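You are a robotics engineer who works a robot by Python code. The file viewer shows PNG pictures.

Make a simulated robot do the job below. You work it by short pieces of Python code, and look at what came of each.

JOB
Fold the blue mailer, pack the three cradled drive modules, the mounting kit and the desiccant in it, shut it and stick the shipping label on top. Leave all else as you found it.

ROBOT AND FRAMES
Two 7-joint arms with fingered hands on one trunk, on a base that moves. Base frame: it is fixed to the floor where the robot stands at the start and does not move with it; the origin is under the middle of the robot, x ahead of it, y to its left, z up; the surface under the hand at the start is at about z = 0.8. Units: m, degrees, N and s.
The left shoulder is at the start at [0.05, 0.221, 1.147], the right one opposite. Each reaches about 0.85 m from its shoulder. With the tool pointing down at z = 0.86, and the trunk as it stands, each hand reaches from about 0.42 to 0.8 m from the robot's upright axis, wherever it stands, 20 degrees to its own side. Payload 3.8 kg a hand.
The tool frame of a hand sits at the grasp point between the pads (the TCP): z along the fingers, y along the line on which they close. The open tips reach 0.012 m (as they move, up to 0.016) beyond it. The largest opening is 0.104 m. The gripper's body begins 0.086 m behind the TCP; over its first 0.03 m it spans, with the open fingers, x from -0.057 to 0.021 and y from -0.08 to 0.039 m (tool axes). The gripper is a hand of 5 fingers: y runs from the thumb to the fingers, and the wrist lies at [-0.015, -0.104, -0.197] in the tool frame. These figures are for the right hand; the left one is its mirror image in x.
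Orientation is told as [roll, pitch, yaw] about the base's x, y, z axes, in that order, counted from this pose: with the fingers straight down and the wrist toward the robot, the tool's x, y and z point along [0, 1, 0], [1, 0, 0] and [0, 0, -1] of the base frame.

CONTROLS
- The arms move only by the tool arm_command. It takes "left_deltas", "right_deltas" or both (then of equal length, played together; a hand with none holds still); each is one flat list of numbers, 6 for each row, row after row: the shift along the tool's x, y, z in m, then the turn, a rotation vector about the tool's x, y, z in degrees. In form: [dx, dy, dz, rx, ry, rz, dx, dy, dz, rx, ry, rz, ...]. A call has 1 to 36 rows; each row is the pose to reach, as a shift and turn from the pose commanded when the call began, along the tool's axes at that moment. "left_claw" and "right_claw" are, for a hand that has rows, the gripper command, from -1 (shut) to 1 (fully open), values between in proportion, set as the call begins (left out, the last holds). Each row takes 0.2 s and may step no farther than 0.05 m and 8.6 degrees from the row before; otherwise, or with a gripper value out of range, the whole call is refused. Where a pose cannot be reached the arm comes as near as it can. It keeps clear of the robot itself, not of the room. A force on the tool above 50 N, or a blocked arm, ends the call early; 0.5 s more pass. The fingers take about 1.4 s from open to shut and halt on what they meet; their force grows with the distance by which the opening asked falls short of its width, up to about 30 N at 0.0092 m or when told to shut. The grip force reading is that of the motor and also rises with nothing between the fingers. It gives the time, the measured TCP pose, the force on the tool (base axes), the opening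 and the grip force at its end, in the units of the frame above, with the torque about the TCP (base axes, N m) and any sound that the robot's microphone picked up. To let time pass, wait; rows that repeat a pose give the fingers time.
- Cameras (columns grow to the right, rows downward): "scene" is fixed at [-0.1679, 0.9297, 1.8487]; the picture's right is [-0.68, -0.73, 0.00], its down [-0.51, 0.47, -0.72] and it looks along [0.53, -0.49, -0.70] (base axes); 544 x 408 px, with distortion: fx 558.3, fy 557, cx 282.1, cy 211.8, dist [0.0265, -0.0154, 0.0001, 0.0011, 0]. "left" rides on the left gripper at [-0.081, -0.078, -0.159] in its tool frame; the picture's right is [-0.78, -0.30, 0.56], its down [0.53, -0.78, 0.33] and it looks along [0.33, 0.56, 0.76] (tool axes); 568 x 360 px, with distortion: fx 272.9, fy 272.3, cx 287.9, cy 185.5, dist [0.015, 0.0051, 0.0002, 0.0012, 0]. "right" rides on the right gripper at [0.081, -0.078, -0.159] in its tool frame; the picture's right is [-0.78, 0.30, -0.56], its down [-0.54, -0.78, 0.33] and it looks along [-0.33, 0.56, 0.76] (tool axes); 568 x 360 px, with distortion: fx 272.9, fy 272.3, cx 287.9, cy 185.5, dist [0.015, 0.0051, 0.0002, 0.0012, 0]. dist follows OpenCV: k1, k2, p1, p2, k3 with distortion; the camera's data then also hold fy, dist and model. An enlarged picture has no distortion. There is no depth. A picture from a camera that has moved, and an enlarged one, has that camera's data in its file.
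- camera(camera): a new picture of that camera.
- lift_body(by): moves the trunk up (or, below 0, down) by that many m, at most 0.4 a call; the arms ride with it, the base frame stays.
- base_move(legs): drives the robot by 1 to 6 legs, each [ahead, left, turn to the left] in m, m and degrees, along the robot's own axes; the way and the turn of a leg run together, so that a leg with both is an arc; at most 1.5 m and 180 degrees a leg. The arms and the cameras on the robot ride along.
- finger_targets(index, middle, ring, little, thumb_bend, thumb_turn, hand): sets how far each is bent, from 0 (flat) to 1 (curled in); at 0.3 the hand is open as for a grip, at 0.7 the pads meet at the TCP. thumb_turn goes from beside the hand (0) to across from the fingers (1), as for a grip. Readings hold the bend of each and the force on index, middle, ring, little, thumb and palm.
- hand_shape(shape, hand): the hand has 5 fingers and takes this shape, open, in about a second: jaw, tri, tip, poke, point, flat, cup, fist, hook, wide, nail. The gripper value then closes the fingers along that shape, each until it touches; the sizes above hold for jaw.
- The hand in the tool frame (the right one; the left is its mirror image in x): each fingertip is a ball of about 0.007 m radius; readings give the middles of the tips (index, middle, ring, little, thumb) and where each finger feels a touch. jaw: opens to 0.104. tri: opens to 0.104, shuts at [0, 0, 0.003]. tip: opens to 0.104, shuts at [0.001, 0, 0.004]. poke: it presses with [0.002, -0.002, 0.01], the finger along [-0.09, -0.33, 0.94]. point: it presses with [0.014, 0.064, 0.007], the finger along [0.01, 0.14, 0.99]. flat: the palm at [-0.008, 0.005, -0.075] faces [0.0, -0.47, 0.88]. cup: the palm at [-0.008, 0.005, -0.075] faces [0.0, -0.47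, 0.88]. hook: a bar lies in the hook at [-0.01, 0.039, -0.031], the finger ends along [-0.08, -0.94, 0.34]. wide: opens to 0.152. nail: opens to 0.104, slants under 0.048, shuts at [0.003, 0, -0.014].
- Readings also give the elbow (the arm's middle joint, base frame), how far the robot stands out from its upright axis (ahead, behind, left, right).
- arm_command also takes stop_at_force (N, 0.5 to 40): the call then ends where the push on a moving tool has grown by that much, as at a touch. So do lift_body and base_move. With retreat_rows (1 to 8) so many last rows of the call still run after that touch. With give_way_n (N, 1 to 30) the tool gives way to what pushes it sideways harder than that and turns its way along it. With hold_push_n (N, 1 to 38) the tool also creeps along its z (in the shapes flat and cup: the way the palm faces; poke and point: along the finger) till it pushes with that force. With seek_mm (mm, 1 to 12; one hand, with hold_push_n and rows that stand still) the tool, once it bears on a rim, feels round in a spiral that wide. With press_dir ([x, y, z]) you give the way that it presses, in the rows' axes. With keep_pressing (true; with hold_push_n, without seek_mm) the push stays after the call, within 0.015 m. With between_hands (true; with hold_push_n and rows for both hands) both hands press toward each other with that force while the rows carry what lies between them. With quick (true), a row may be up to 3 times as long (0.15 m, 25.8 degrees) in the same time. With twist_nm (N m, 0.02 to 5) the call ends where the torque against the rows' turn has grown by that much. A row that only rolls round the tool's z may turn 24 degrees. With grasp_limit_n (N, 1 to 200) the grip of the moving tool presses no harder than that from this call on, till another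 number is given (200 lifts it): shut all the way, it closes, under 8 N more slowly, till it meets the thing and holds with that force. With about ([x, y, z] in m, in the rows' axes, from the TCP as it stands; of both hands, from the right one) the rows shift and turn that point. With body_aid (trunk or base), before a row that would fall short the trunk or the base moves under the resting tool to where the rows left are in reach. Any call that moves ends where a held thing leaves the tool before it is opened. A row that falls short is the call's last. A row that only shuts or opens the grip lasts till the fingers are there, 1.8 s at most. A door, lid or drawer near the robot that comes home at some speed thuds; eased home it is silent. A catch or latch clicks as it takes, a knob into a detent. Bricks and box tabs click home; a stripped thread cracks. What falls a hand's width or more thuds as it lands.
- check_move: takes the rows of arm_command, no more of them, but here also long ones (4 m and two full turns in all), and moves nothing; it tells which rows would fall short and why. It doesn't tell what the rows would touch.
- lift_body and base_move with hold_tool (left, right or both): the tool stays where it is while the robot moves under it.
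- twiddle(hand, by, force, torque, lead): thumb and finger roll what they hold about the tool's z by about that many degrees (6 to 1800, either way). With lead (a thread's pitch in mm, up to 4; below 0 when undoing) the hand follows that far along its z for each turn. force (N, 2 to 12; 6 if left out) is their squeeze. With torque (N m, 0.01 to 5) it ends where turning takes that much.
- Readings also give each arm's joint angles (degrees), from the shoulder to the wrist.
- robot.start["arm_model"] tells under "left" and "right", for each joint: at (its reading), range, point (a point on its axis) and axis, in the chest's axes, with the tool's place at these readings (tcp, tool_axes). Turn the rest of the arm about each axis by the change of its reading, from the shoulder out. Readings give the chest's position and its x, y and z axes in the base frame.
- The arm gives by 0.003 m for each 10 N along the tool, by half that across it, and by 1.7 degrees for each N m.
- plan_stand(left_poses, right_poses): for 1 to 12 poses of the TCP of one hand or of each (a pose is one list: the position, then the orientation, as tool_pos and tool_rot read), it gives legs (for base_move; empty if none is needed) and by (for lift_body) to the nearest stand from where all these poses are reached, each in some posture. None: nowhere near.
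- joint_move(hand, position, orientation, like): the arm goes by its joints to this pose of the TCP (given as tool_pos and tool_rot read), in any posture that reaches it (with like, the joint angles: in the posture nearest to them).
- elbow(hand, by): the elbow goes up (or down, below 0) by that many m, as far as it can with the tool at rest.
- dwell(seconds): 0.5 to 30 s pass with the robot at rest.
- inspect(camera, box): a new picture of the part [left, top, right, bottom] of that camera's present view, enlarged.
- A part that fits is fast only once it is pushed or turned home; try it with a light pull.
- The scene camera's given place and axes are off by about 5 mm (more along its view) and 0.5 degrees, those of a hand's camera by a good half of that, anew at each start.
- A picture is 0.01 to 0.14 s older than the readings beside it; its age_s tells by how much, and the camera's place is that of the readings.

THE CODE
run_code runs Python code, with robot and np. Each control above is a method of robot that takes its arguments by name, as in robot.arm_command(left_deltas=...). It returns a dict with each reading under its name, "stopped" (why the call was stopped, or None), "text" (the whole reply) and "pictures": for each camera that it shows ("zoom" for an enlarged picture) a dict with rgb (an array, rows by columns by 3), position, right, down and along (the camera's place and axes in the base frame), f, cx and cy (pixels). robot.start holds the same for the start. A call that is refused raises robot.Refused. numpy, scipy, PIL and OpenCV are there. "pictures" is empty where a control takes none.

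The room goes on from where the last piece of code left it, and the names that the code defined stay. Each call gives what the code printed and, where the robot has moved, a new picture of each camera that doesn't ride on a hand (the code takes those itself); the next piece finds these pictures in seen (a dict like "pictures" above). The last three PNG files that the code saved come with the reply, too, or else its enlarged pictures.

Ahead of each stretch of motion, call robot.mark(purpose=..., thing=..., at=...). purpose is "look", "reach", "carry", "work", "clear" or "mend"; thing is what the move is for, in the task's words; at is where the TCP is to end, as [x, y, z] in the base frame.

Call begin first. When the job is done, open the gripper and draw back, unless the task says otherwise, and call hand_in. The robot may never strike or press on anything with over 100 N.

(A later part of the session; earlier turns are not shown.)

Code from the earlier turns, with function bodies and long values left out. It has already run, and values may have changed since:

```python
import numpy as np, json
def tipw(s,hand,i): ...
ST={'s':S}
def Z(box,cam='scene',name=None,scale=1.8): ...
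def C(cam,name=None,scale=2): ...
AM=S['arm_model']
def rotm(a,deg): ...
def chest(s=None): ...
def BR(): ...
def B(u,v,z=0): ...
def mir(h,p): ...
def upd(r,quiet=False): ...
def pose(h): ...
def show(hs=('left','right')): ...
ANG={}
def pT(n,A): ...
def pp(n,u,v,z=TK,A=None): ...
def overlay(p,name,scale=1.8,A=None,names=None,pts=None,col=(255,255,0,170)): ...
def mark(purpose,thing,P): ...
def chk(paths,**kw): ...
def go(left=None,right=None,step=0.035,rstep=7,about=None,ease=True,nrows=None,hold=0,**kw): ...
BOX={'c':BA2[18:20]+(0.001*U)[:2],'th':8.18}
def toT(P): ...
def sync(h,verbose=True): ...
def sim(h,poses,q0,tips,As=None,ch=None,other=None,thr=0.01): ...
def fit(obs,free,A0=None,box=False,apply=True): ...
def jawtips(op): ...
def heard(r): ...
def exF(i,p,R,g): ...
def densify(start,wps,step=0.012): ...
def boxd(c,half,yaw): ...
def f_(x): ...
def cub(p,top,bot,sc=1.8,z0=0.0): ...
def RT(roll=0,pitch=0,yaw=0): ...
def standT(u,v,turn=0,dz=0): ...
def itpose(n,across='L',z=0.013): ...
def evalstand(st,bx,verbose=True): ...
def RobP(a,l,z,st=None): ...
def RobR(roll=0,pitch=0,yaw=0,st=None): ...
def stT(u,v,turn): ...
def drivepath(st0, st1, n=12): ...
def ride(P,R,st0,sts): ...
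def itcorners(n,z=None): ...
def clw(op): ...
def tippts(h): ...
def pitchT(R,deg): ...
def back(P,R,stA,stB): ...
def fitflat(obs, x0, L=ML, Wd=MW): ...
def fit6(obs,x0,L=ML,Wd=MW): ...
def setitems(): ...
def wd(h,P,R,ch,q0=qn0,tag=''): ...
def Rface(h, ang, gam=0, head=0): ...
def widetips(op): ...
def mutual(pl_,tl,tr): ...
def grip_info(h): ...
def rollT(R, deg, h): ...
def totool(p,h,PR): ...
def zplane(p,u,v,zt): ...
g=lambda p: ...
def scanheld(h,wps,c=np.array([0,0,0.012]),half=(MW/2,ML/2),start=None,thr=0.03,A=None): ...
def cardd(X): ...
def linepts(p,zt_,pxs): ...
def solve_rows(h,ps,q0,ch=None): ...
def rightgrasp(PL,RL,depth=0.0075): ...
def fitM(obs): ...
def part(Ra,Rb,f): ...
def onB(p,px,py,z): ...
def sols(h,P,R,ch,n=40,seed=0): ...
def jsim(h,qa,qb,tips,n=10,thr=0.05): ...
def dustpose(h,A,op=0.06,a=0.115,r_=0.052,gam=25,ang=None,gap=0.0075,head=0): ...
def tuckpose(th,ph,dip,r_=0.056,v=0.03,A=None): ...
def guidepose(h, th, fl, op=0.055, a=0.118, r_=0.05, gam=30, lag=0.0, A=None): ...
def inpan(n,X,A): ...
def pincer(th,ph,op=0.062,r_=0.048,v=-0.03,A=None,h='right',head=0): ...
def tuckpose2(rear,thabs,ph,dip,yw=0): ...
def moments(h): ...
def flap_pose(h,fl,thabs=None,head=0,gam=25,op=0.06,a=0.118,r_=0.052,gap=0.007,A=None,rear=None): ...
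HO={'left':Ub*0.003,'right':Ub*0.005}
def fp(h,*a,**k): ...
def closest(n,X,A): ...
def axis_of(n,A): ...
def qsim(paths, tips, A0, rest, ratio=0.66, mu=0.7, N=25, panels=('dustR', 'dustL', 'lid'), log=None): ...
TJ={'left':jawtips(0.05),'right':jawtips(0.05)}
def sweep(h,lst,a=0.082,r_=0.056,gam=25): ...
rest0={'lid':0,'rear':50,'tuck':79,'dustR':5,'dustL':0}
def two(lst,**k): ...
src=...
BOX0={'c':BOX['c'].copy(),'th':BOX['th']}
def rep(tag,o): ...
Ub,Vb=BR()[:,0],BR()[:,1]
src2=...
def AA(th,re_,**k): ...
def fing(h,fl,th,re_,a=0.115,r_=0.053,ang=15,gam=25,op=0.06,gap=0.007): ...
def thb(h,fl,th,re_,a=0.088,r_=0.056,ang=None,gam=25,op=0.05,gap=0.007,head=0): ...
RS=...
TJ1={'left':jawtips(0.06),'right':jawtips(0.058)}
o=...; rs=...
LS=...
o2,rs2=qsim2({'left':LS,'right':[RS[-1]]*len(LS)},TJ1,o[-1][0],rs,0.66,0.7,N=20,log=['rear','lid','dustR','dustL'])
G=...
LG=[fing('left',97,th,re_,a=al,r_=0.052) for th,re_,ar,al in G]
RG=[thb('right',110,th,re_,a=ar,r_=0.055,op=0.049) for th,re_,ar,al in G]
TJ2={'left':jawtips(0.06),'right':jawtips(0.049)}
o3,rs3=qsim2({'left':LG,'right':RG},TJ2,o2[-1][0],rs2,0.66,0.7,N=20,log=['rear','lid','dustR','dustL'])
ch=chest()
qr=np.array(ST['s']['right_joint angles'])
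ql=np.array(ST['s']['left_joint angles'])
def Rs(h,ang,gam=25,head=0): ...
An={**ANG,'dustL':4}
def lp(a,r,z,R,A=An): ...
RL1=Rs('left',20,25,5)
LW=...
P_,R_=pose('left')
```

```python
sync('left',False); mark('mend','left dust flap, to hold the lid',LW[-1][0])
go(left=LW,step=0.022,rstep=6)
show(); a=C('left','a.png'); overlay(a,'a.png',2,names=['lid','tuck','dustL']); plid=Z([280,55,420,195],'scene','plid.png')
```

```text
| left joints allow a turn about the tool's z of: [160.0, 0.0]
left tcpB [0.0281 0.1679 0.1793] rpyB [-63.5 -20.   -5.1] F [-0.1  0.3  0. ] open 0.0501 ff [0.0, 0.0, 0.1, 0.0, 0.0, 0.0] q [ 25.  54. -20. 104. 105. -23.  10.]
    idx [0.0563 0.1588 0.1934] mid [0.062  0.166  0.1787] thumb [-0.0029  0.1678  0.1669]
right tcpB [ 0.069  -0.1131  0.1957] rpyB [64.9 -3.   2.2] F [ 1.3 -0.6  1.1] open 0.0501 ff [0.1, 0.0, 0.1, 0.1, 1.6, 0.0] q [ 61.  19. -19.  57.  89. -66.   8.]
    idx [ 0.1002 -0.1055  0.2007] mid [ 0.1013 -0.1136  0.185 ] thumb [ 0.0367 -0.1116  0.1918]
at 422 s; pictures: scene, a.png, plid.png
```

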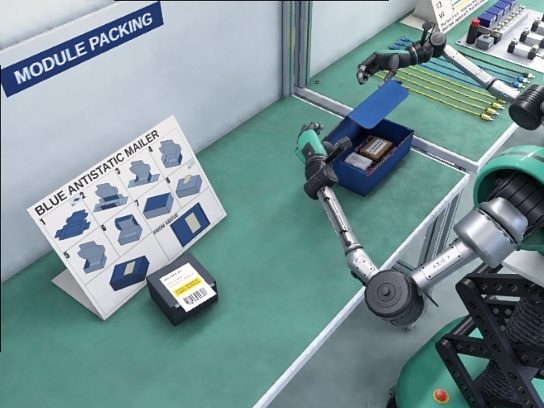

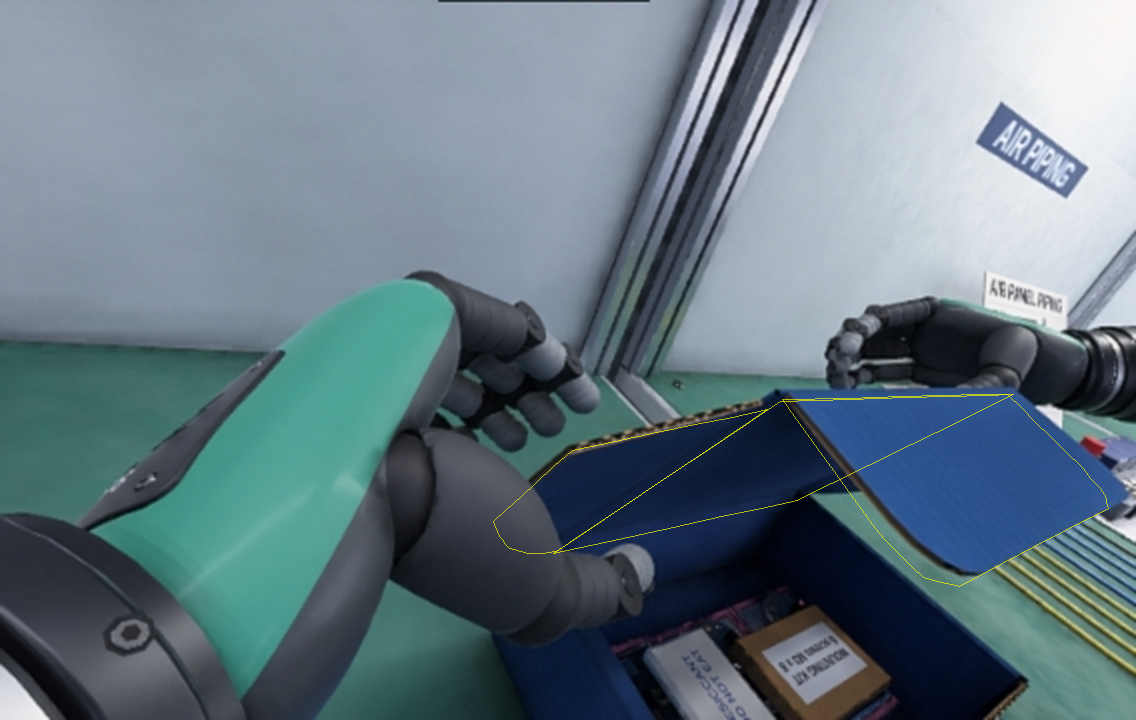

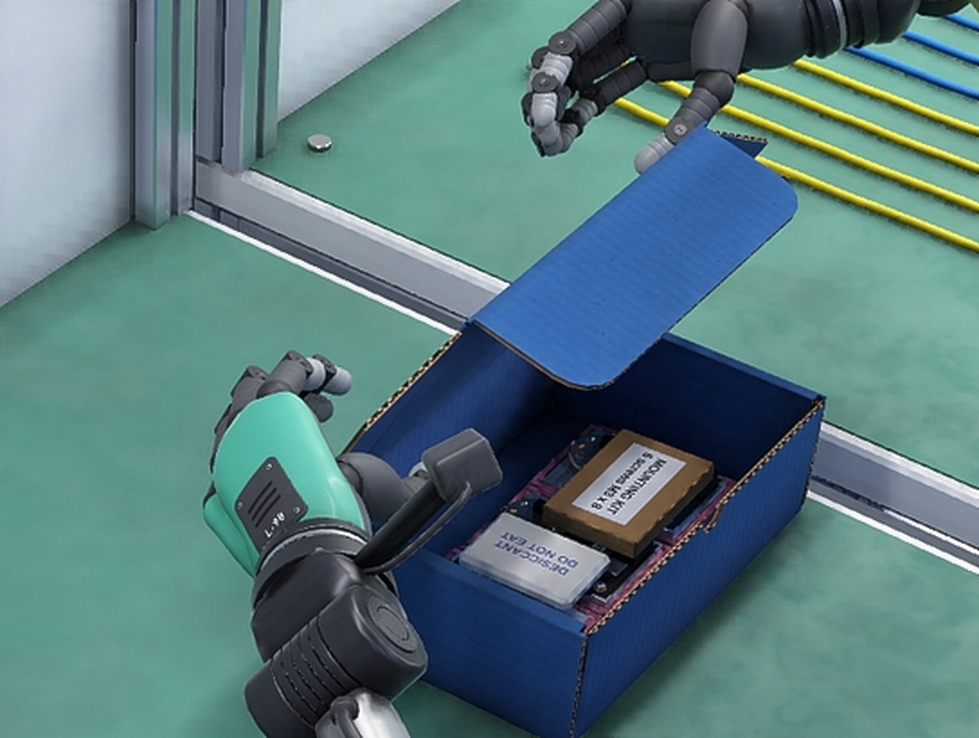

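```python
A19=AA(19,91,dustL=4,dustR=15)
Lp=lp(0.115,0.052,0.0015,RL1,A19)
def ho(h,p): return (p[0]+HO[h],p[1])
RS=[thb('right',fl,th,re_,r_=r,a=0.118,op=0.058,ang=an) for fl,th,re_,r,an in [(0,17,91,0.059,14),(14,19,91,0.059,16),(29,20,92,0.057,18),(45,20,92,0.056,19),(60,20,92,0.055,19),(75,20,92,0.055,19),(90,19,91,0.055,19),(102,19,91,0.055,19),(112,19,91,0.055,19)]]
Rmid=thb('right',0,18.5,91,r_=0.025,a=0.122,op=0.058,ang=7,gap=0.014)
sync('left',False); sync('right',False)
chk({'right':[ho('right',Rmid),ho('right',RS[0])]})
mark('mend','right dust flap',ho('right',RS[0])[0])
r=go(left=[Lp],right=[ho('right',Rmid),ho('right',RS[0])],step=0.018,rstep=5,hold=2,left_claw=-1,right_claw=clw(0.058),grasp_limit_n=8)
show(); a=C('left','a.png'); b=C('right','b.png'); plid=Z([280,55,420,195],'scene','plid.png'); overlay(plid,'plid.png',1.8,A=A19,names=['lid','tuck','dustL','dustR','front']); overlay(b,'b.png',2,A=A19,names=['lid','tuck','dustR']);
```

```text
CHECK 4 every row is in reach
right fingertips at the last pose, as now bent (base frame): [[0.748, -0.282, 1.017], [0.753, -0.288, 1.002], [0.759, -0.298, 0.99], [0.766, -0.315, 0.981], [0.688, -0.296, 0.995]]
  | left joints allow a turn about the tool's z of: [120.0, 0.0]
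  | right joints allow a turn about the tool's z of: [80.0, -10.0]
left tcpB [0.0449 0.1702 0.1861] rpyB [-63.1 -19.8  -5.3] F [ 1.2  0.  -0.5] open 0.0027 ff [1.6, 3.2, 1.1, 0.0, 5.2, 0.1] q [ 30.  53. -22. 100. 104. -26.  10.]
    idx [0.0542 0.1634 0.1943] mid [0.0583 0.1703 0.1783] thumb [0.0424 0.1693 0.1847]
right tcpB [ 0.0942 -0.1807  0.2052] rpyB [ 65.3 -13.9  -0.1] F [ 0.5  0.2 -0.4] open 0.0583 ff [0.0, 0.1, 0.0, 0.0, 0.1, 0.0] q [ 68.  18. -12.  38.  95. -67. -14.]
    idx [ 0.1277 -0.1741  0.2177] mid [ 0.1319 -0.1815  0.2021] thumb [ 0.0589 -0.1773  0.1956]
at 425 s; pictures: scene, a.png, plid.png, b.png
```

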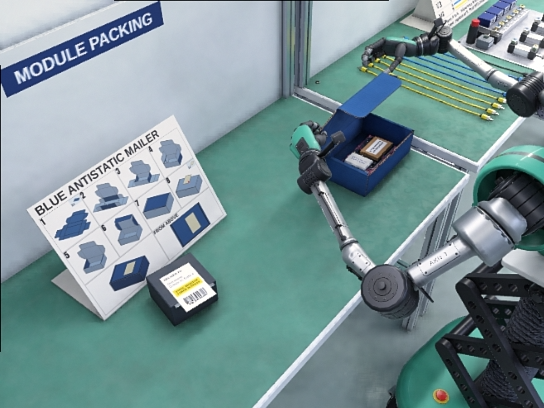

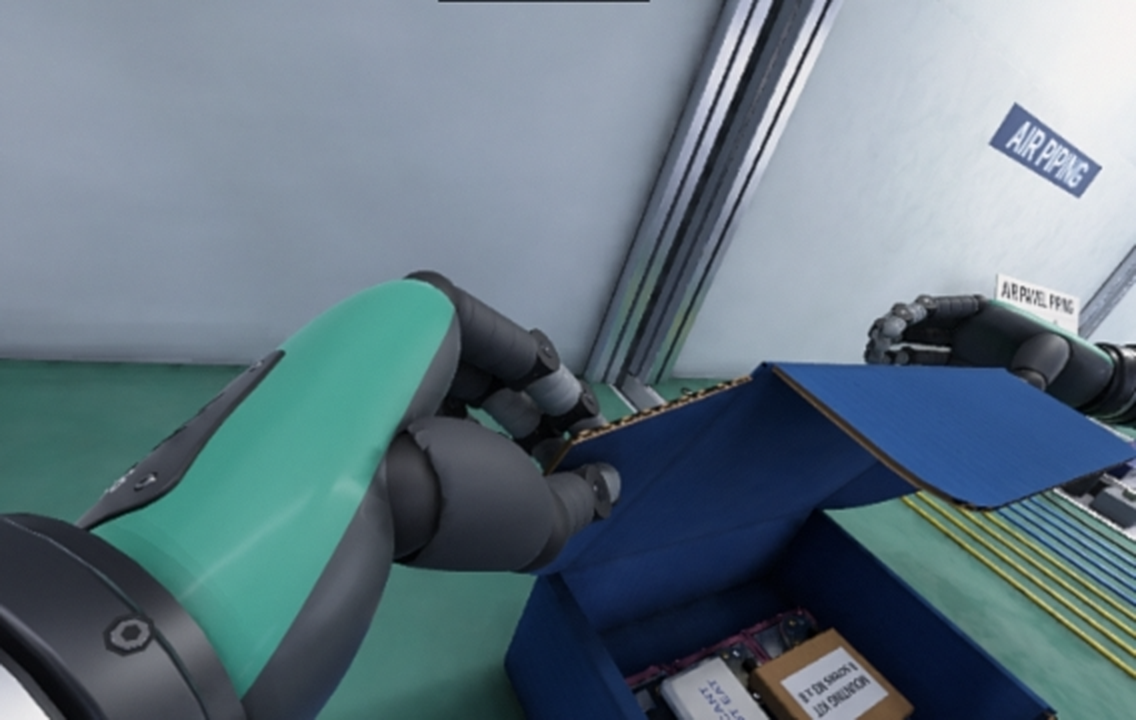

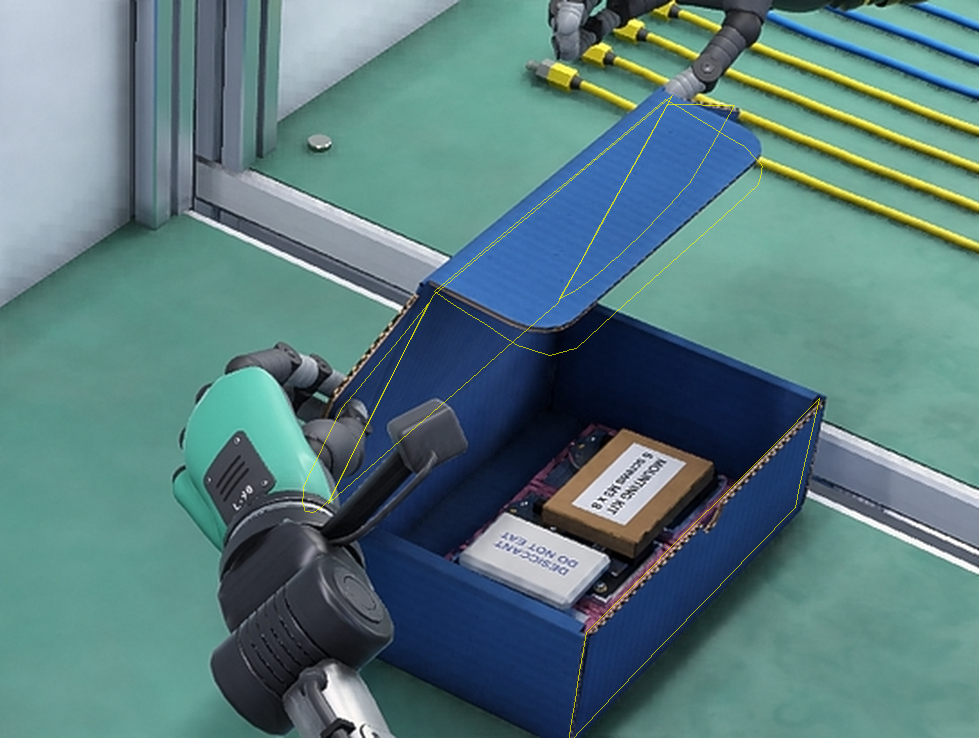

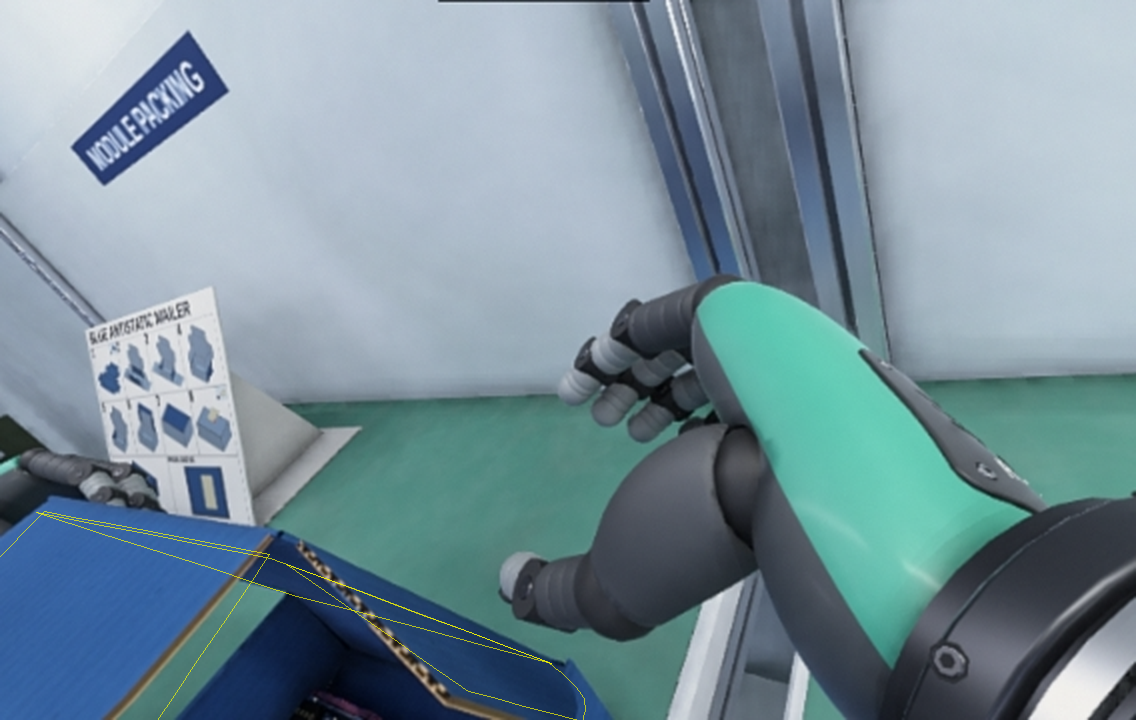

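```python
ANG.update(A19); ANG['tuck']=79
fit([(plid,1.8,[('lid',323.1,116.7,423,283,0),('lid',323.1,-116.7,662,87,0),('dustR',292.5,-185,738,110),('tuck',394.35,91.5,562,329,0),('tuck',394.35,-91.5,757,156,0),('sideR',-84.5,-205.2,826,400,0),('sideL',-84.5,205.2,583,636,0),('dustL',292.5,185,330,405,0)]),
     (a,2,[('lid',323.1,-116.7,1003,368,0),('lid',323.1,116.7,768,363,0),('dustL',292.5,185,572,437)]),
     (b,2,[('lid',323.1,116.7,48,497,0),('lid',323.1,-116.7,275,533,0),('dustR',292.5,-185,445,699)])],['lid','tuck','dustL','dustR','rear'],box=True)
Ub,Vb=BR()[:,0],BR()[:,1]
print('thumbR on flap',inpan('dustR',tipw(ST['s'],'right',4),ANG),'thumbL',inpan('dustL',tipw(ST['s'],'left',4),ANG),'midL',inpan('dustL',tipw(ST['s'],'left',1),ANG))
```

```text
{'lid': np.float64(6.0), 'tuck': np.float64(83.2), 'dustL': np.float64(2.8), 'dustR': np.float64(19.1), 'rear': np.float64(97.6)} box (array([-0.0014,  0.0012]), np.float64(8.85)) res mm [-2.2 -0.2  0.3 -0.9  1.7 -2.7  4.5 -2.4  0.2  3.3  0.6 -1.3  0.1  1.3 -0.8 -4.  -3.5  3.7 -4.8  2.1 -0.8  4.1 -1.  -0.9  0.2 -0.5 -0.2  0.6]
thumbR on flap [ 0.2777 -0.1692 -0.0342] thumbL [0.2716 0.1686 0.0037] midL [ 0.2616  0.169  -0.0102]
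at 425 s; pictures: none, as the robot has not moved
```

```python
RS=[thb('right',fl,th,re_,r_=r,a=0.117,op=0.058,ang=an) for fl,th,re_,r,an in [(14,18,91,0.058,16),(29,19,92,0.057,18),(45,19.5,92,0.056,19),(60,19.5,92,0.055,19),(75,19.5,92,0.055,19),(90,19,91,0.055,19),(102,19,91,0.055,19),(112,19,91,0.055,19)]]
sync('right',False); mark('work','right dust flap',ho('right',RS[-1])[0])
r=go(right=[ho('right',p) for p in RS],step=0.009,rstep=4,hold=1)
show(); a=C('left','a.png'); b=C('right','b.png'); plid=Z([280,55,420,195],'scene','plid.png')
```

```text
| right joints allow a turn about the tool's z of: [130.0, -50.0]
  off target right [-0.0011 -0.0043  0.0014]
left tcpB [0.0448 0.1709 0.1859] rpyB [-63.  -20.   -4.6] F [ 1.9  8.5 -0.1] open 0.0026 ff [1.1, 4.7, 2.4, 0.0, 8.0, 0.1] q [ 30.  52. -21. 100. 105. -26.   9.]
    idx [0.0533 0.1647 0.1934] mid [0.0575 0.1708 0.1773] thumb [0.0416 0.169  0.184 ]
right tcpB [ 0.0305 -0.1142  0.1872] rpyB [ 64.3 -18.9   0.7] F [ -2.2 -10.1   1.5] open 0.0624 ff [0.0, 0.1, 0.0, 0.0, 11.7, 0.0] q [ 43.  22. -11.  77.  93. -58.  -2.]
    idx [ 0.0627 -0.1071  0.2024] mid [ 0.0683 -0.1147  0.1874] thumb [-0.0069 -0.1126  0.1725]
at 429 s; pictures: scene, a.png, b.png, plid.png
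```

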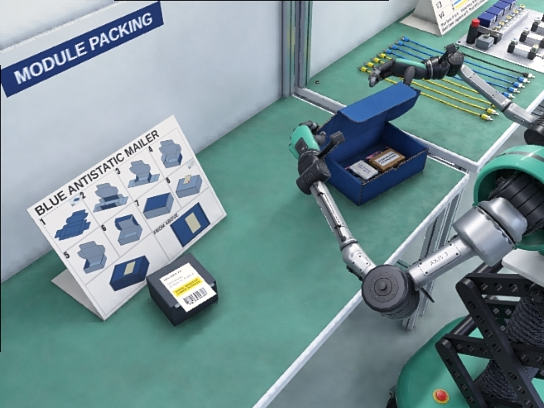

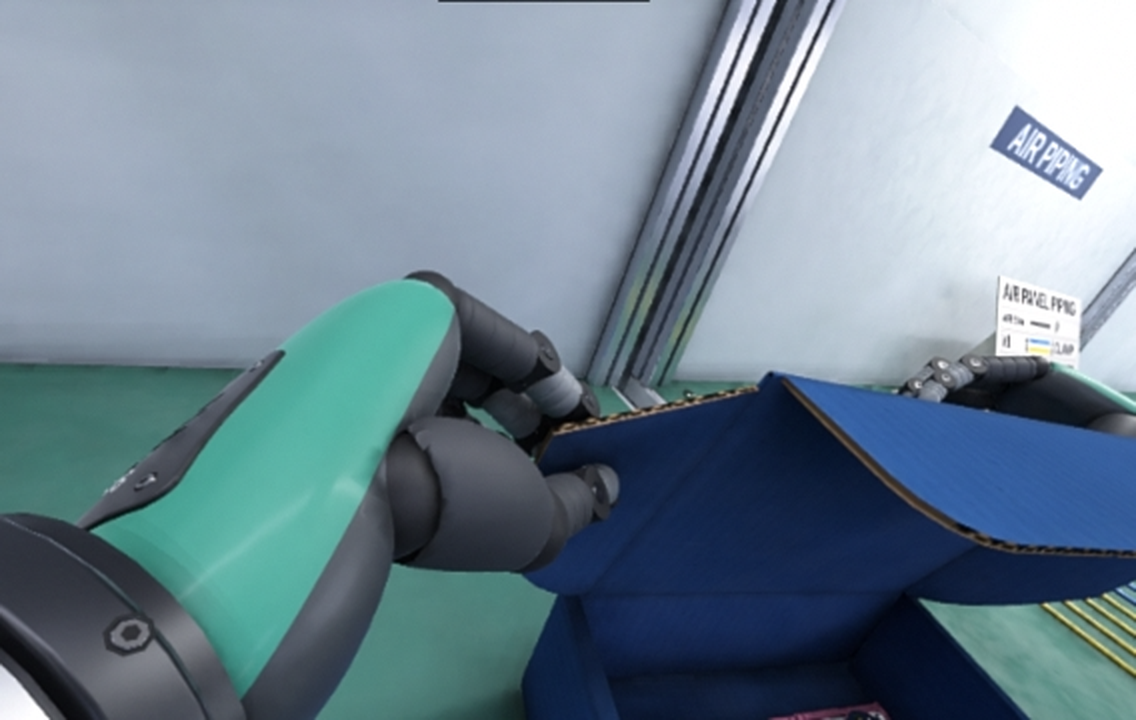

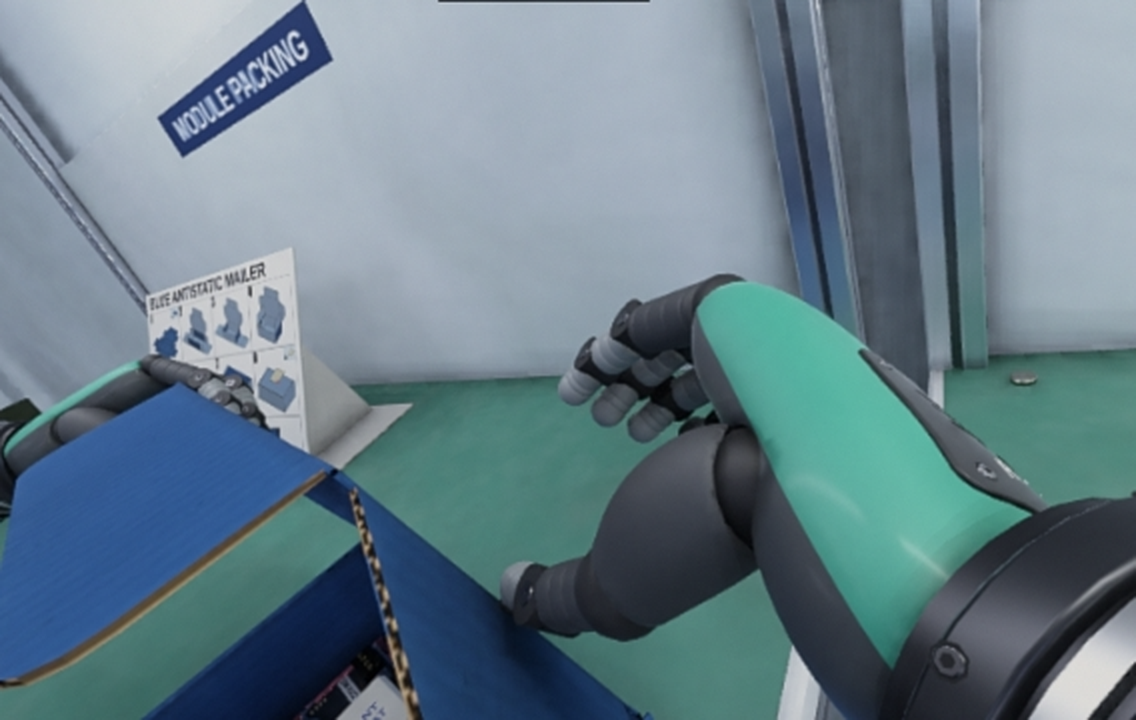

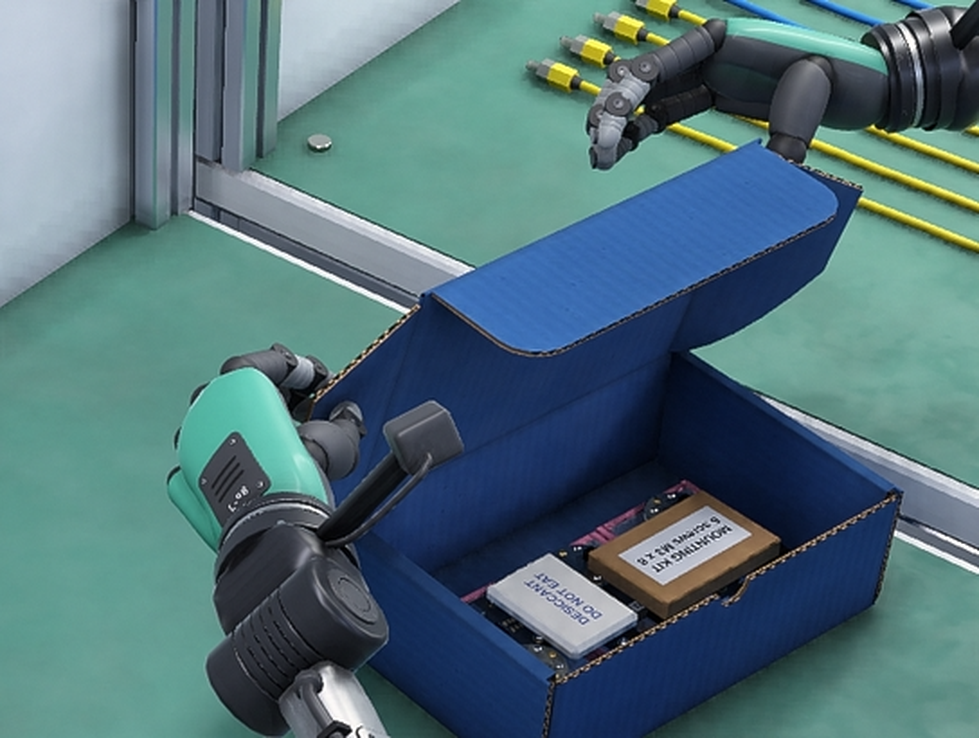

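```python
p0=Z([280,60,440,220],'scene','p0.png')
BOX['th']-=12; BOX['c']=BOX['c']-Ub[:2]*0.035; ANG.update(dustR=50,dustL=-10,rear=92,lid=15,tuck=80)
fit([(plid,1.8,[('lid',323.1,116.7,424,293,0),('lid',323.1,-116.7,759,141,0),('dustR',292.5,-185,862,188),('dustR',232,-185,824,272),('sideR',-84.5,-205.2,901,494,0),('sideL',-84.5,205.2,550,682,0),('dustL',292.5,185,312,399,0),('sideR',84.5,-205.2,690,352,0),('front',-83.5,-124.7,876,600,0)]),
     (a,2,[('lid',323.1,116.7,772,373,0),('dustL',292.5,185,553,428)]),
     (b,2,[('lid',323.1,116.7,180,383,0),('lid',323.1,-116.7,333,468,0)])],['lid','dustL','dustR','rear'],box=True)
Ub,Vb=BR()[:,0],BR()[:,1]
overlay(plid,'plid.png',1.8); overlay(p0,'p0o.png',1.8,names=['base','front','sideL','sideR','rear'])
show()
print('thumbR on flap',inpan('dustR',tipw(ST['s'],'right',4)-HO['right'],ANG),'thumbL',inpan('dustL',tipw(ST['s'],'left',4),ANG),'midL',inpan('dustL',tipw(ST['s'],'left',1),ANG), toT(B(0,0,0)))
```

```text
{'lid': np.float64(13.8), 'dustL': np.float64(5.3), 'dustR': np.float64(29.4), 'rear': np.float64(90.5)} box (array([-0.0136,  0.0197]), np.float64(-6.4)) res mm [-1.3 -0.   1.  -1.3  1.9  0.4  1.4 -1.5  3.  -1.   0.6  1.8 -1.8 -2.2 -4.4 -4.5  0.   4.  -3.1  2.9 -0.2  3.4 -0.2 -1.2  1.1  1.1]
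left tcpB [0.0457 0.1662 0.1859] rpyB [-63.  -20.   10.6] F [-0.4  8.7 -0.1] open 0.0026 ff [1.1, 4.7, 2.4, 0.0, 8.0, 0.1] q [ 30.  52. -21. 100. 105. -26.   9.]
    idx [0.0556 0.1624 0.1934] mid [0.058  0.1694 0.1773] thumb [0.0431 0.1635 0.184 ]
right tcpB [ 0.1069 -0.1127  0.1872] rpyB [ 64.3 -18.9  15.9] F [  0.6 -10.3   1.5] open 0.0624 ff [0.0, 0.1, 0.0, 0.0, 11.7, 0.0] q [ 43.  22. -11.  77.  93. -58.  -2.]
    idx [ 0.1361 -0.0973  0.2024] mid [ 0.1434 -0.1032  0.1874] thumb [ 0.0704 -0.1209  0.1725]
thumbR on flap [ 0.2559 -0.1183 -0.0069] thumbL [0.2725 0.1645 0.0094] midL [ 0.2623  0.1692 -0.0039] [ 0.0253 -0.0176  0.    ]
at 429 s; pictures: p0.png, plid.png, p0o.png
```

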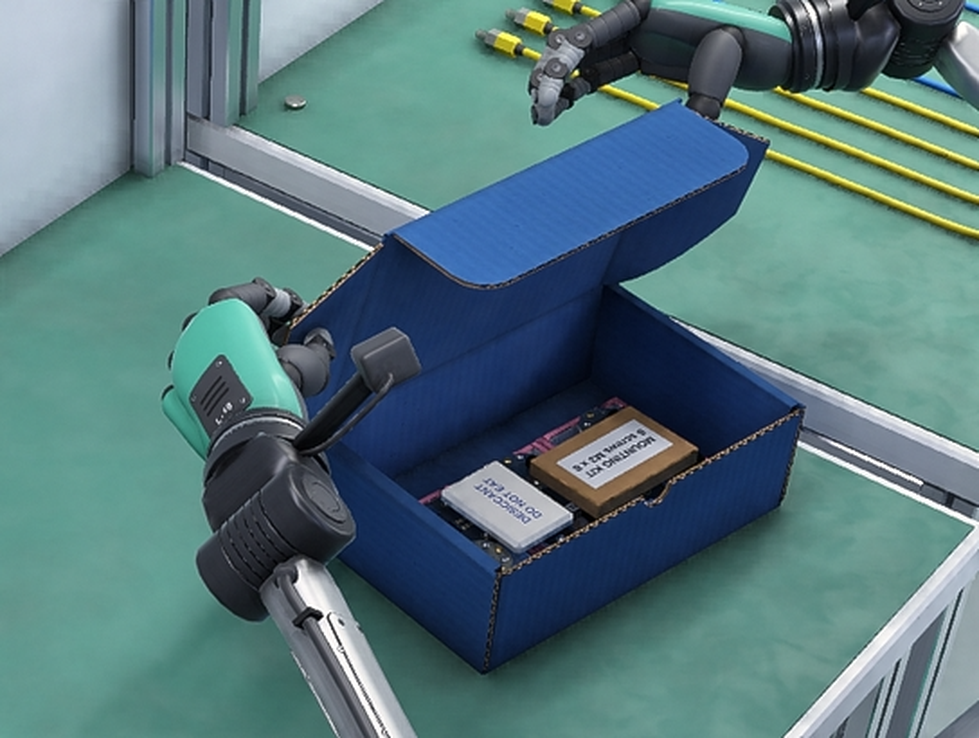

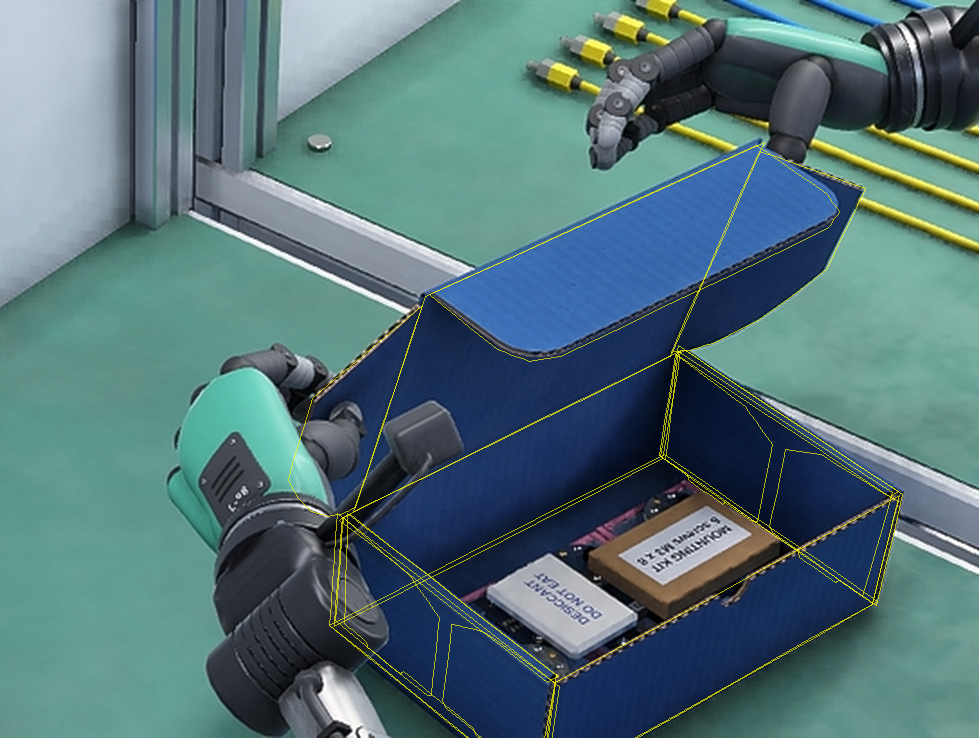

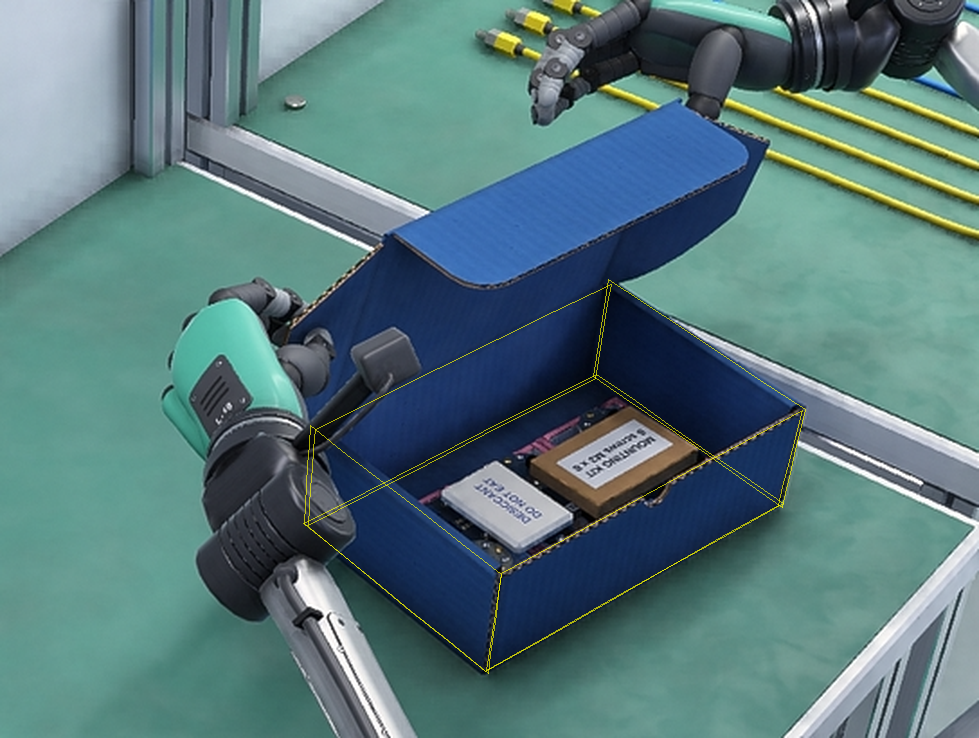

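```python
ANG['tuck']=80
ch=chest(); qr=np.array(ST['s']['right_joint angles']); ql=np.array(ST['s']['left_joint angles'])
RLc=pose('left')[1]; print('left axes in B',np.round(BR().T@RLc,2)); print('left TCP on flap',inpan('dustL',pose('left')[0]-HO['left'],ANG))
def Rp(h,H,dip,tilt=0):
    # z heading H deg inward from straight ahead, dipping; y raised by tilt
    s=1 if h=='right' else -1; H,d=np.radians([H,dip]); z=np.array([np.cos(H)*np.cos(d),s*np.sin(H)*np.cos(d),-np.sin(d)])
    y0=np.array([np.sin(H),-s*np.cos(H),0]); up=np.cross(y0,z)*s; up*=np.sign(up[2]); t=np.radians(tilt); y=y0*np.cos(t)+up*np.sin(t)
    return BR()@np.c_[np.cross(y,z),y,z]
def hdt(h,R):
    s=1 if h=='right' else -1; M=BR().T@R; z=M[:,2]; H=np.degrees(np.arctan2(s*z[1],z[0])); d=np.degrees(-np.arcsin(z[2])); M0=BR().T@Rp(h,H,d,0); M9=BR().T@Rp(h,H,d,90)
    return np.round([H,d,np.degrees(np.arctan2(M[:,1]@M9[:,1],M[:,1]@M0[:,1]))],1)
print(hdt('left',RLc),hdt('right',pose('right')[1]))
PC=np.array([0,0,0.003])
def pin_(h,fl,th,re_,H,dip,tilt,a=0.112,r_=0.050):
    n='dustR' if h=='right' else 'dustL'; s=-1 if h=='right' else 1
    A=AA(th,re_,**{n:fl}); R=Rp(h,H,dip,tilt); X=pp(n,0.1603+a,s*(0.1167+r_),0.0015,A)
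    nn=BR()@pT(n,A)[0][:,2]; mm=np.degrees(np.arccos(abs(nn@R[:,1])))
    return (X-R@PC,R),A,mm
PATH=[(25,15,91,58,22,14),(40,15,91,50,22,12),(55,16,91,43,22,10),(70,17,91,37,22,8),(82,18,91,33,22,6),(94,19,91,30,22,5),(94,28,92,30,22,5),(94,37,93,30,22,5),(94,45,94,30,22,5)]
for h,q_ in (('left',ql),('right',qr)):
    ps=[pin_(h,*x) for x in PATH]; print([round(p[2]) for p in ps])
    sim(h,[p[0] for p in ps],q_,jawtips(0.003),[{**p[1],'dustL':x[0],'dustR':x[0]} for p,x in zip(ps,PATH)],ch)
```

```text
left axes in B [[ 0.22  0.92  0.32]
 [ 0.5   0.17 -0.85]
 [-0.84  0.34 -0.43]]
left TCP on flap [0.2744 0.1663 0.009 ]
[69.5 25.3 22.2] [97.  24.2 20.8]
[1, 5, 13, 21, 28, 36, 36, 36, 35]
    0 q[ 18  53 -15 114  49 -21  71] e0.000/0 w[-0.16  0.28  0.22] left dustL:middletip -0
    1 q[ 10  38  -7 121  28 -33  81] e0.000/0 w[-0.18  0.24  0.22] left dustL:indextip -0
    2 q[  7  27  -6 127  12 -42  86] e0.000/0 w[-0.2   0.21  0.22] left dustL:indextip -1
    3 q[  5  19  -9 130  -2 -48  91] e0.000/0 w[-0.21  0.17  0.22] left dustL:indextip -2
    4 q[  4  13 -12 131 -12 -52  94] e0.000/0 w[-0.22  0.14  0.22] left dustL:indextip -3
    5 q[  5  10 -15 131 -20 -55  98] e0.000/0 w[-0.22  0.12  0.22] left dustL:indextip -4
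    6 q[  1  12 -16 133 -22 -53 101] e0.000/0 w[-0.24  0.12  0.21] left dustL:indextip -4
    7 q[ -3  14 -16 133 -24 -50 104] e0.000/0 w[-0.25  0.12  0.19] left dustL:indextip -4
    8 q[ -6  15 -16 133 -27 -47 107] e0.000/0 w[-0.26  0.12  0.17] left tuck:thumbbase 6; sideL:littletip 9; spL:littletip 9; dustL:indextip -4
[1, 5, 13, 21, 28, 36, 36, 36, 35]
    0 q[  7  15  -2 126  25 -42  61] e0.000/0 w[-0.16 -0.28  0.22] right dustR:middletip -0
    1 q[  3   5  -5 131   5 -46  68] e0.000/0 w[-0.18 -0.24  0.22] right dustR:indextip -0
    2 q[  0  -3 -10 133 -13 -47  75] e0.000/0 w[-0.2  -0.21  0.22] right dustR:indextip -1
    3 q[ -2  -8 -16 133 -29 -48  84] e0.000/0 w[-0.21 -0.17  0.22] right dustR:indextip -2
    4 q[ -2 -10 -21 131 -41 -52  93] e0.000/0 w[-0.22 -0.14  0.22] right dustR:indextip -3
    5 q[ -1  -9 -25 129 -48 -56 101] e0.000/0 w[-0.22 -0.12  0.22] right dustR:indextip -4
    6 q[ -3  -4 -27 130 -50 -57 107] e0.000/0 w[-0.24 -0.12  0.21] right dustR:indextip -4
    7 q[ -5   0 -29 131 -52 -57 113] e0.000/0 w[-0.25 -0.12  0.19] right dustR:indextip -4
    8 q[ -6   4 -30 130 -54 -57 118] e0.000/0 w[-0.26 -0.12  0.17] right tuck:thumbbase 6; sideR:littletip 9; spR:littletip 9; dustR:indextip -4
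at 429 s; pictures: none, as the robot has not moved
```

```python
An={**ANG,'dustR':27}
def thR(a,r,gap,R): return (pp('dustR',0.1603+a,-(0.1167+r),-gap,An)-R@jawtips(0.058)[4]+HO['right']*0.6,R)
def tcR(a,r,z,R): return (pp('dustR',0.1603+a,-(0.1167+r),z,An)+HO['right']*0.3,R)
RW=[thR(0.1,0.03,0.019,Rp('right',91,24,20)),thR(0.108,0.075,0.021,Rp('right',80,23,18)),thR(0.112,0.09,0.006,Rp('right',71,23,17)),tcR(0.112,0.09,0.0015,Rp('right',60,22,14))]
sim('right',[(P-HO['right']*0.5,R) for P,R in densify(pose('right'),RW,0.015)],qr,jawtips(0.058),[An]*99,ch)
sync('right',False); chk({'right':RW})
```

```text
0 q[ 40  24 -11  81  93 -55   0] e0.000/0 w[ 0.03 -0.34  0.22] right lid:thumbtip 9; dustR:thumbtip 6
    1 q[ 38  27 -10  84  93 -53   3] e0.000/0 w[ 0.01 -0.35  0.22] right 
    2 q[ 35  29  -9  89  92 -50   6] e0.000/0 w[-0.   -0.36  0.23] right 
    3 q[ 31  32  -7  93  90 -47  10] e0.000/0 w[-0.02 -0.37  0.23] right 
    4 q[ 27  34  -6  97  88 -44  15] e0.000/0 w[-0.04 -0.38  0.23] right 
    5 q[ 23  37  -4 102  85 -40  21] e0.000/0 w[-0.06 -0.38  0.23] right 
    6 q[ 16  39  -2 109  75 -35  32] e0.000/0 w[-0.09 -0.37  0.23] right 
    7 q[ 10  37   0 116  61 -34  45] e0.000/0 w[-0.12 -0.36  0.22] right 
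    8 q[  6  32   2 122  49 -35  53] e0.000/0 w[-0.14 -0.34  0.22] right 
    9 q[  2  26   2 126  38 -37  59] e0.000/0 w[-0.16 -0.32  0.21] right 
    10 q[  1  25   2 128  35 -38  61] e0.000/0 w[-0.17 -0.32  0.21] right 
CHECK 8 every row is in reach
right fingertips at the last pose, as now bent (base frame): [[0.575, -0.321, 0.988], [0.574, -0.328, 0.973], [0.572, -0.338, 0.96], [0.567, -0.356, 0.95], [0.511, -0.286, 0.965]]
at 429 s; pictures: scene
```

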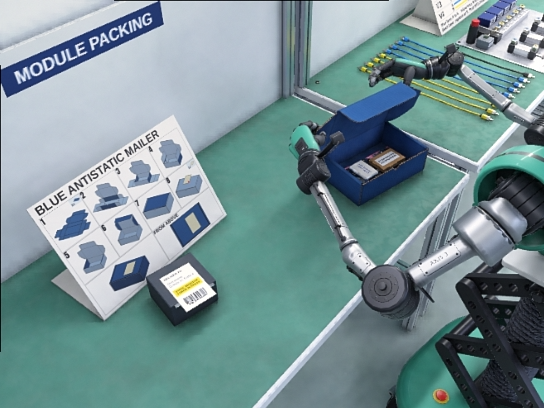

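```python
sync('right',False); mark('mend','right dust flap',tcR(0.112,0.053,0.0015,RW[-1][1])[0])
go(right=RW,step=0.025,rstep=6)
upd(robot.hand_shape(shape='jaw',hand='right'))
show(); a=C('left','a.png'); b=C('right','b.png'); plid=Z([290,65,430,205],'scene','plid.png')
```

```text
| right joints allow a turn about the tool's z of: [130.0, -330.0]
left tcpB [0.0457 0.1646 0.1857] rpyB [-63.2 -19.9  10.4] F [0.2 1.3 1.1] open 0.0029 ff [1.1, 3.8, 1.9, 0.0, 6.0, 0.0] q [ 30.  52. -21. 100. 105. -26.  10.]
    idx [0.0571 0.161  0.1941] mid [0.058  0.1677 0.1771] thumb [0.0427 0.1615 0.1849]
right tcpB [ 0.0152 -0.1964  0.176 ] rpyB [ 68.  -13.1 -25.3] F [-0.2 -0.2  0.5] open 0.0989 ff [0.0, 0.0, 0.0, 0.0, 0.0, 0.0] q [  2.  19.   4. 128.  36. -40.  55.]
    idx [ 0.0666 -0.2148  0.1931] mid [ 0.0681 -0.2217  0.1782] thumb [-0.0374 -0.1706  0.162 ]
at 432 s; pictures: scene, a.png, b.png, plid.png
```

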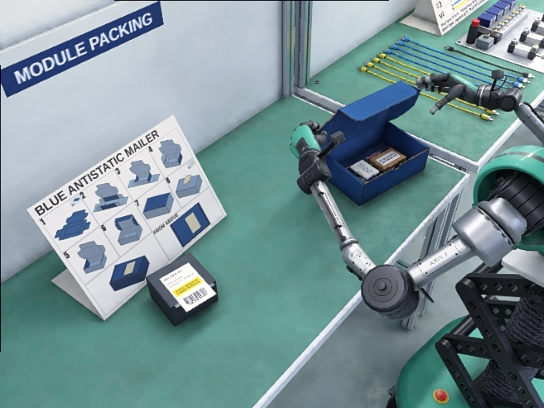

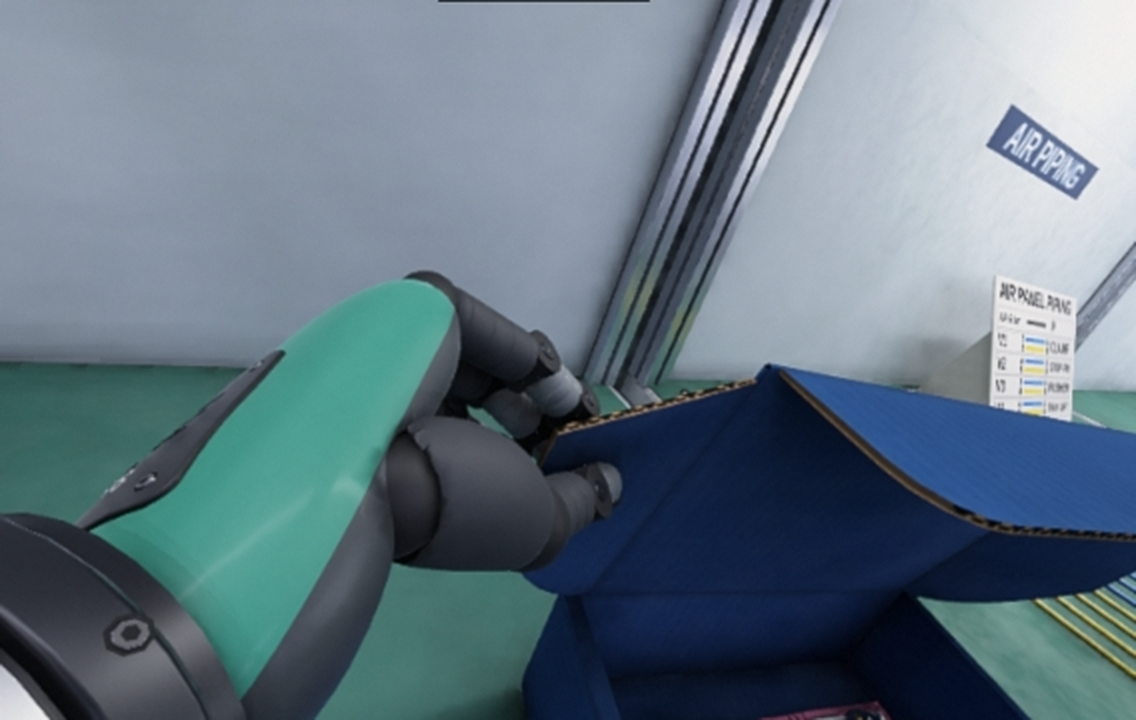

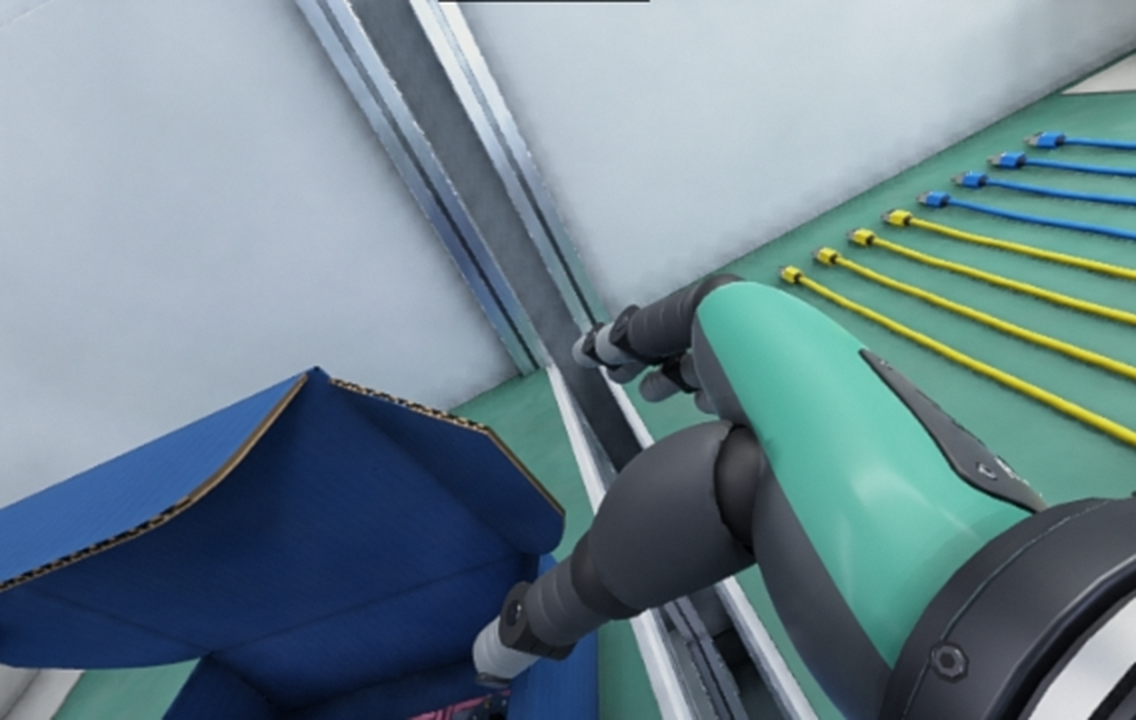

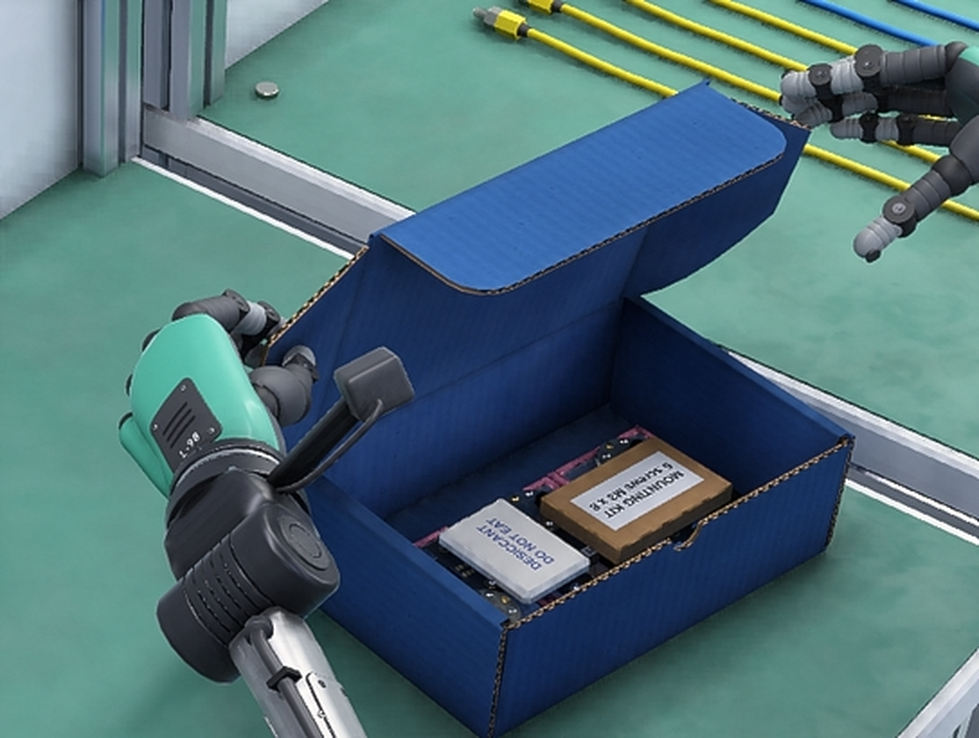

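```python
fit([(plid,1.8,[('lid',323.1,116.7,373,235,0),('lid',323.1,-116.7,706,80,0),('dustR',292.5,-185,811,129),('dustR',232,-185,773,214),('sideR',-84.5,-205.2,853,438,0),('sideL',-84.5,205.2,504,628,0),('dustL',292.5,185,266,342,0),('sideR',84.5,-205.2,640,295,0),('front',-83.5,-124.7,826,548,0)]),
     (a,2,[('lid',323.1,116.7,768,365,0),('dustL',292.5,185,555,431)]),
     (b,2,[('lid',323.1,-116.7,316,366,0),('dustR',292.5,-185,488,428,1.5),('dustR',232,-185,562,512,1.5),('lid',160.3,116.7,213,654)])],['lid','dustL','dustR','rear'],box=True)
Ub,Vb=BR()[:,0],BR()[:,1]
overlay(b,'b.png',2,names=['lid','tuck','dustR','sideR'])
print('TCP R on flap',inpan('dustR',pose('right')[0],ANG),'TCP L',inpan('dustL',pose('left')[0],ANG))
```

```text
{'lid': np.float64(11.6), 'dustL': np.float64(8.2), 'dustR': np.float64(30.3), 'rear': np.float64(91.1)} box (array([-0.0009, -0.002 ]), np.float64(-6.17)) res mm [-2.3 -0.1  0.1  0.1  1.   1.2  1.5 -0.   2.3 -0.1 -0.   2.1 -2.  -0.2 -4.5 -2.5  0.4  2.8 -3.   2.2 -0.1  2.   2.2 -0.8  1.5  0.   2.5  0.4  1.3  2. ]
TCP R on flap [ 0.2703 -0.2059 -0.    ] TCP L [0.2727 0.1673 0.0047]
at 432 s; pictures: b.png
```

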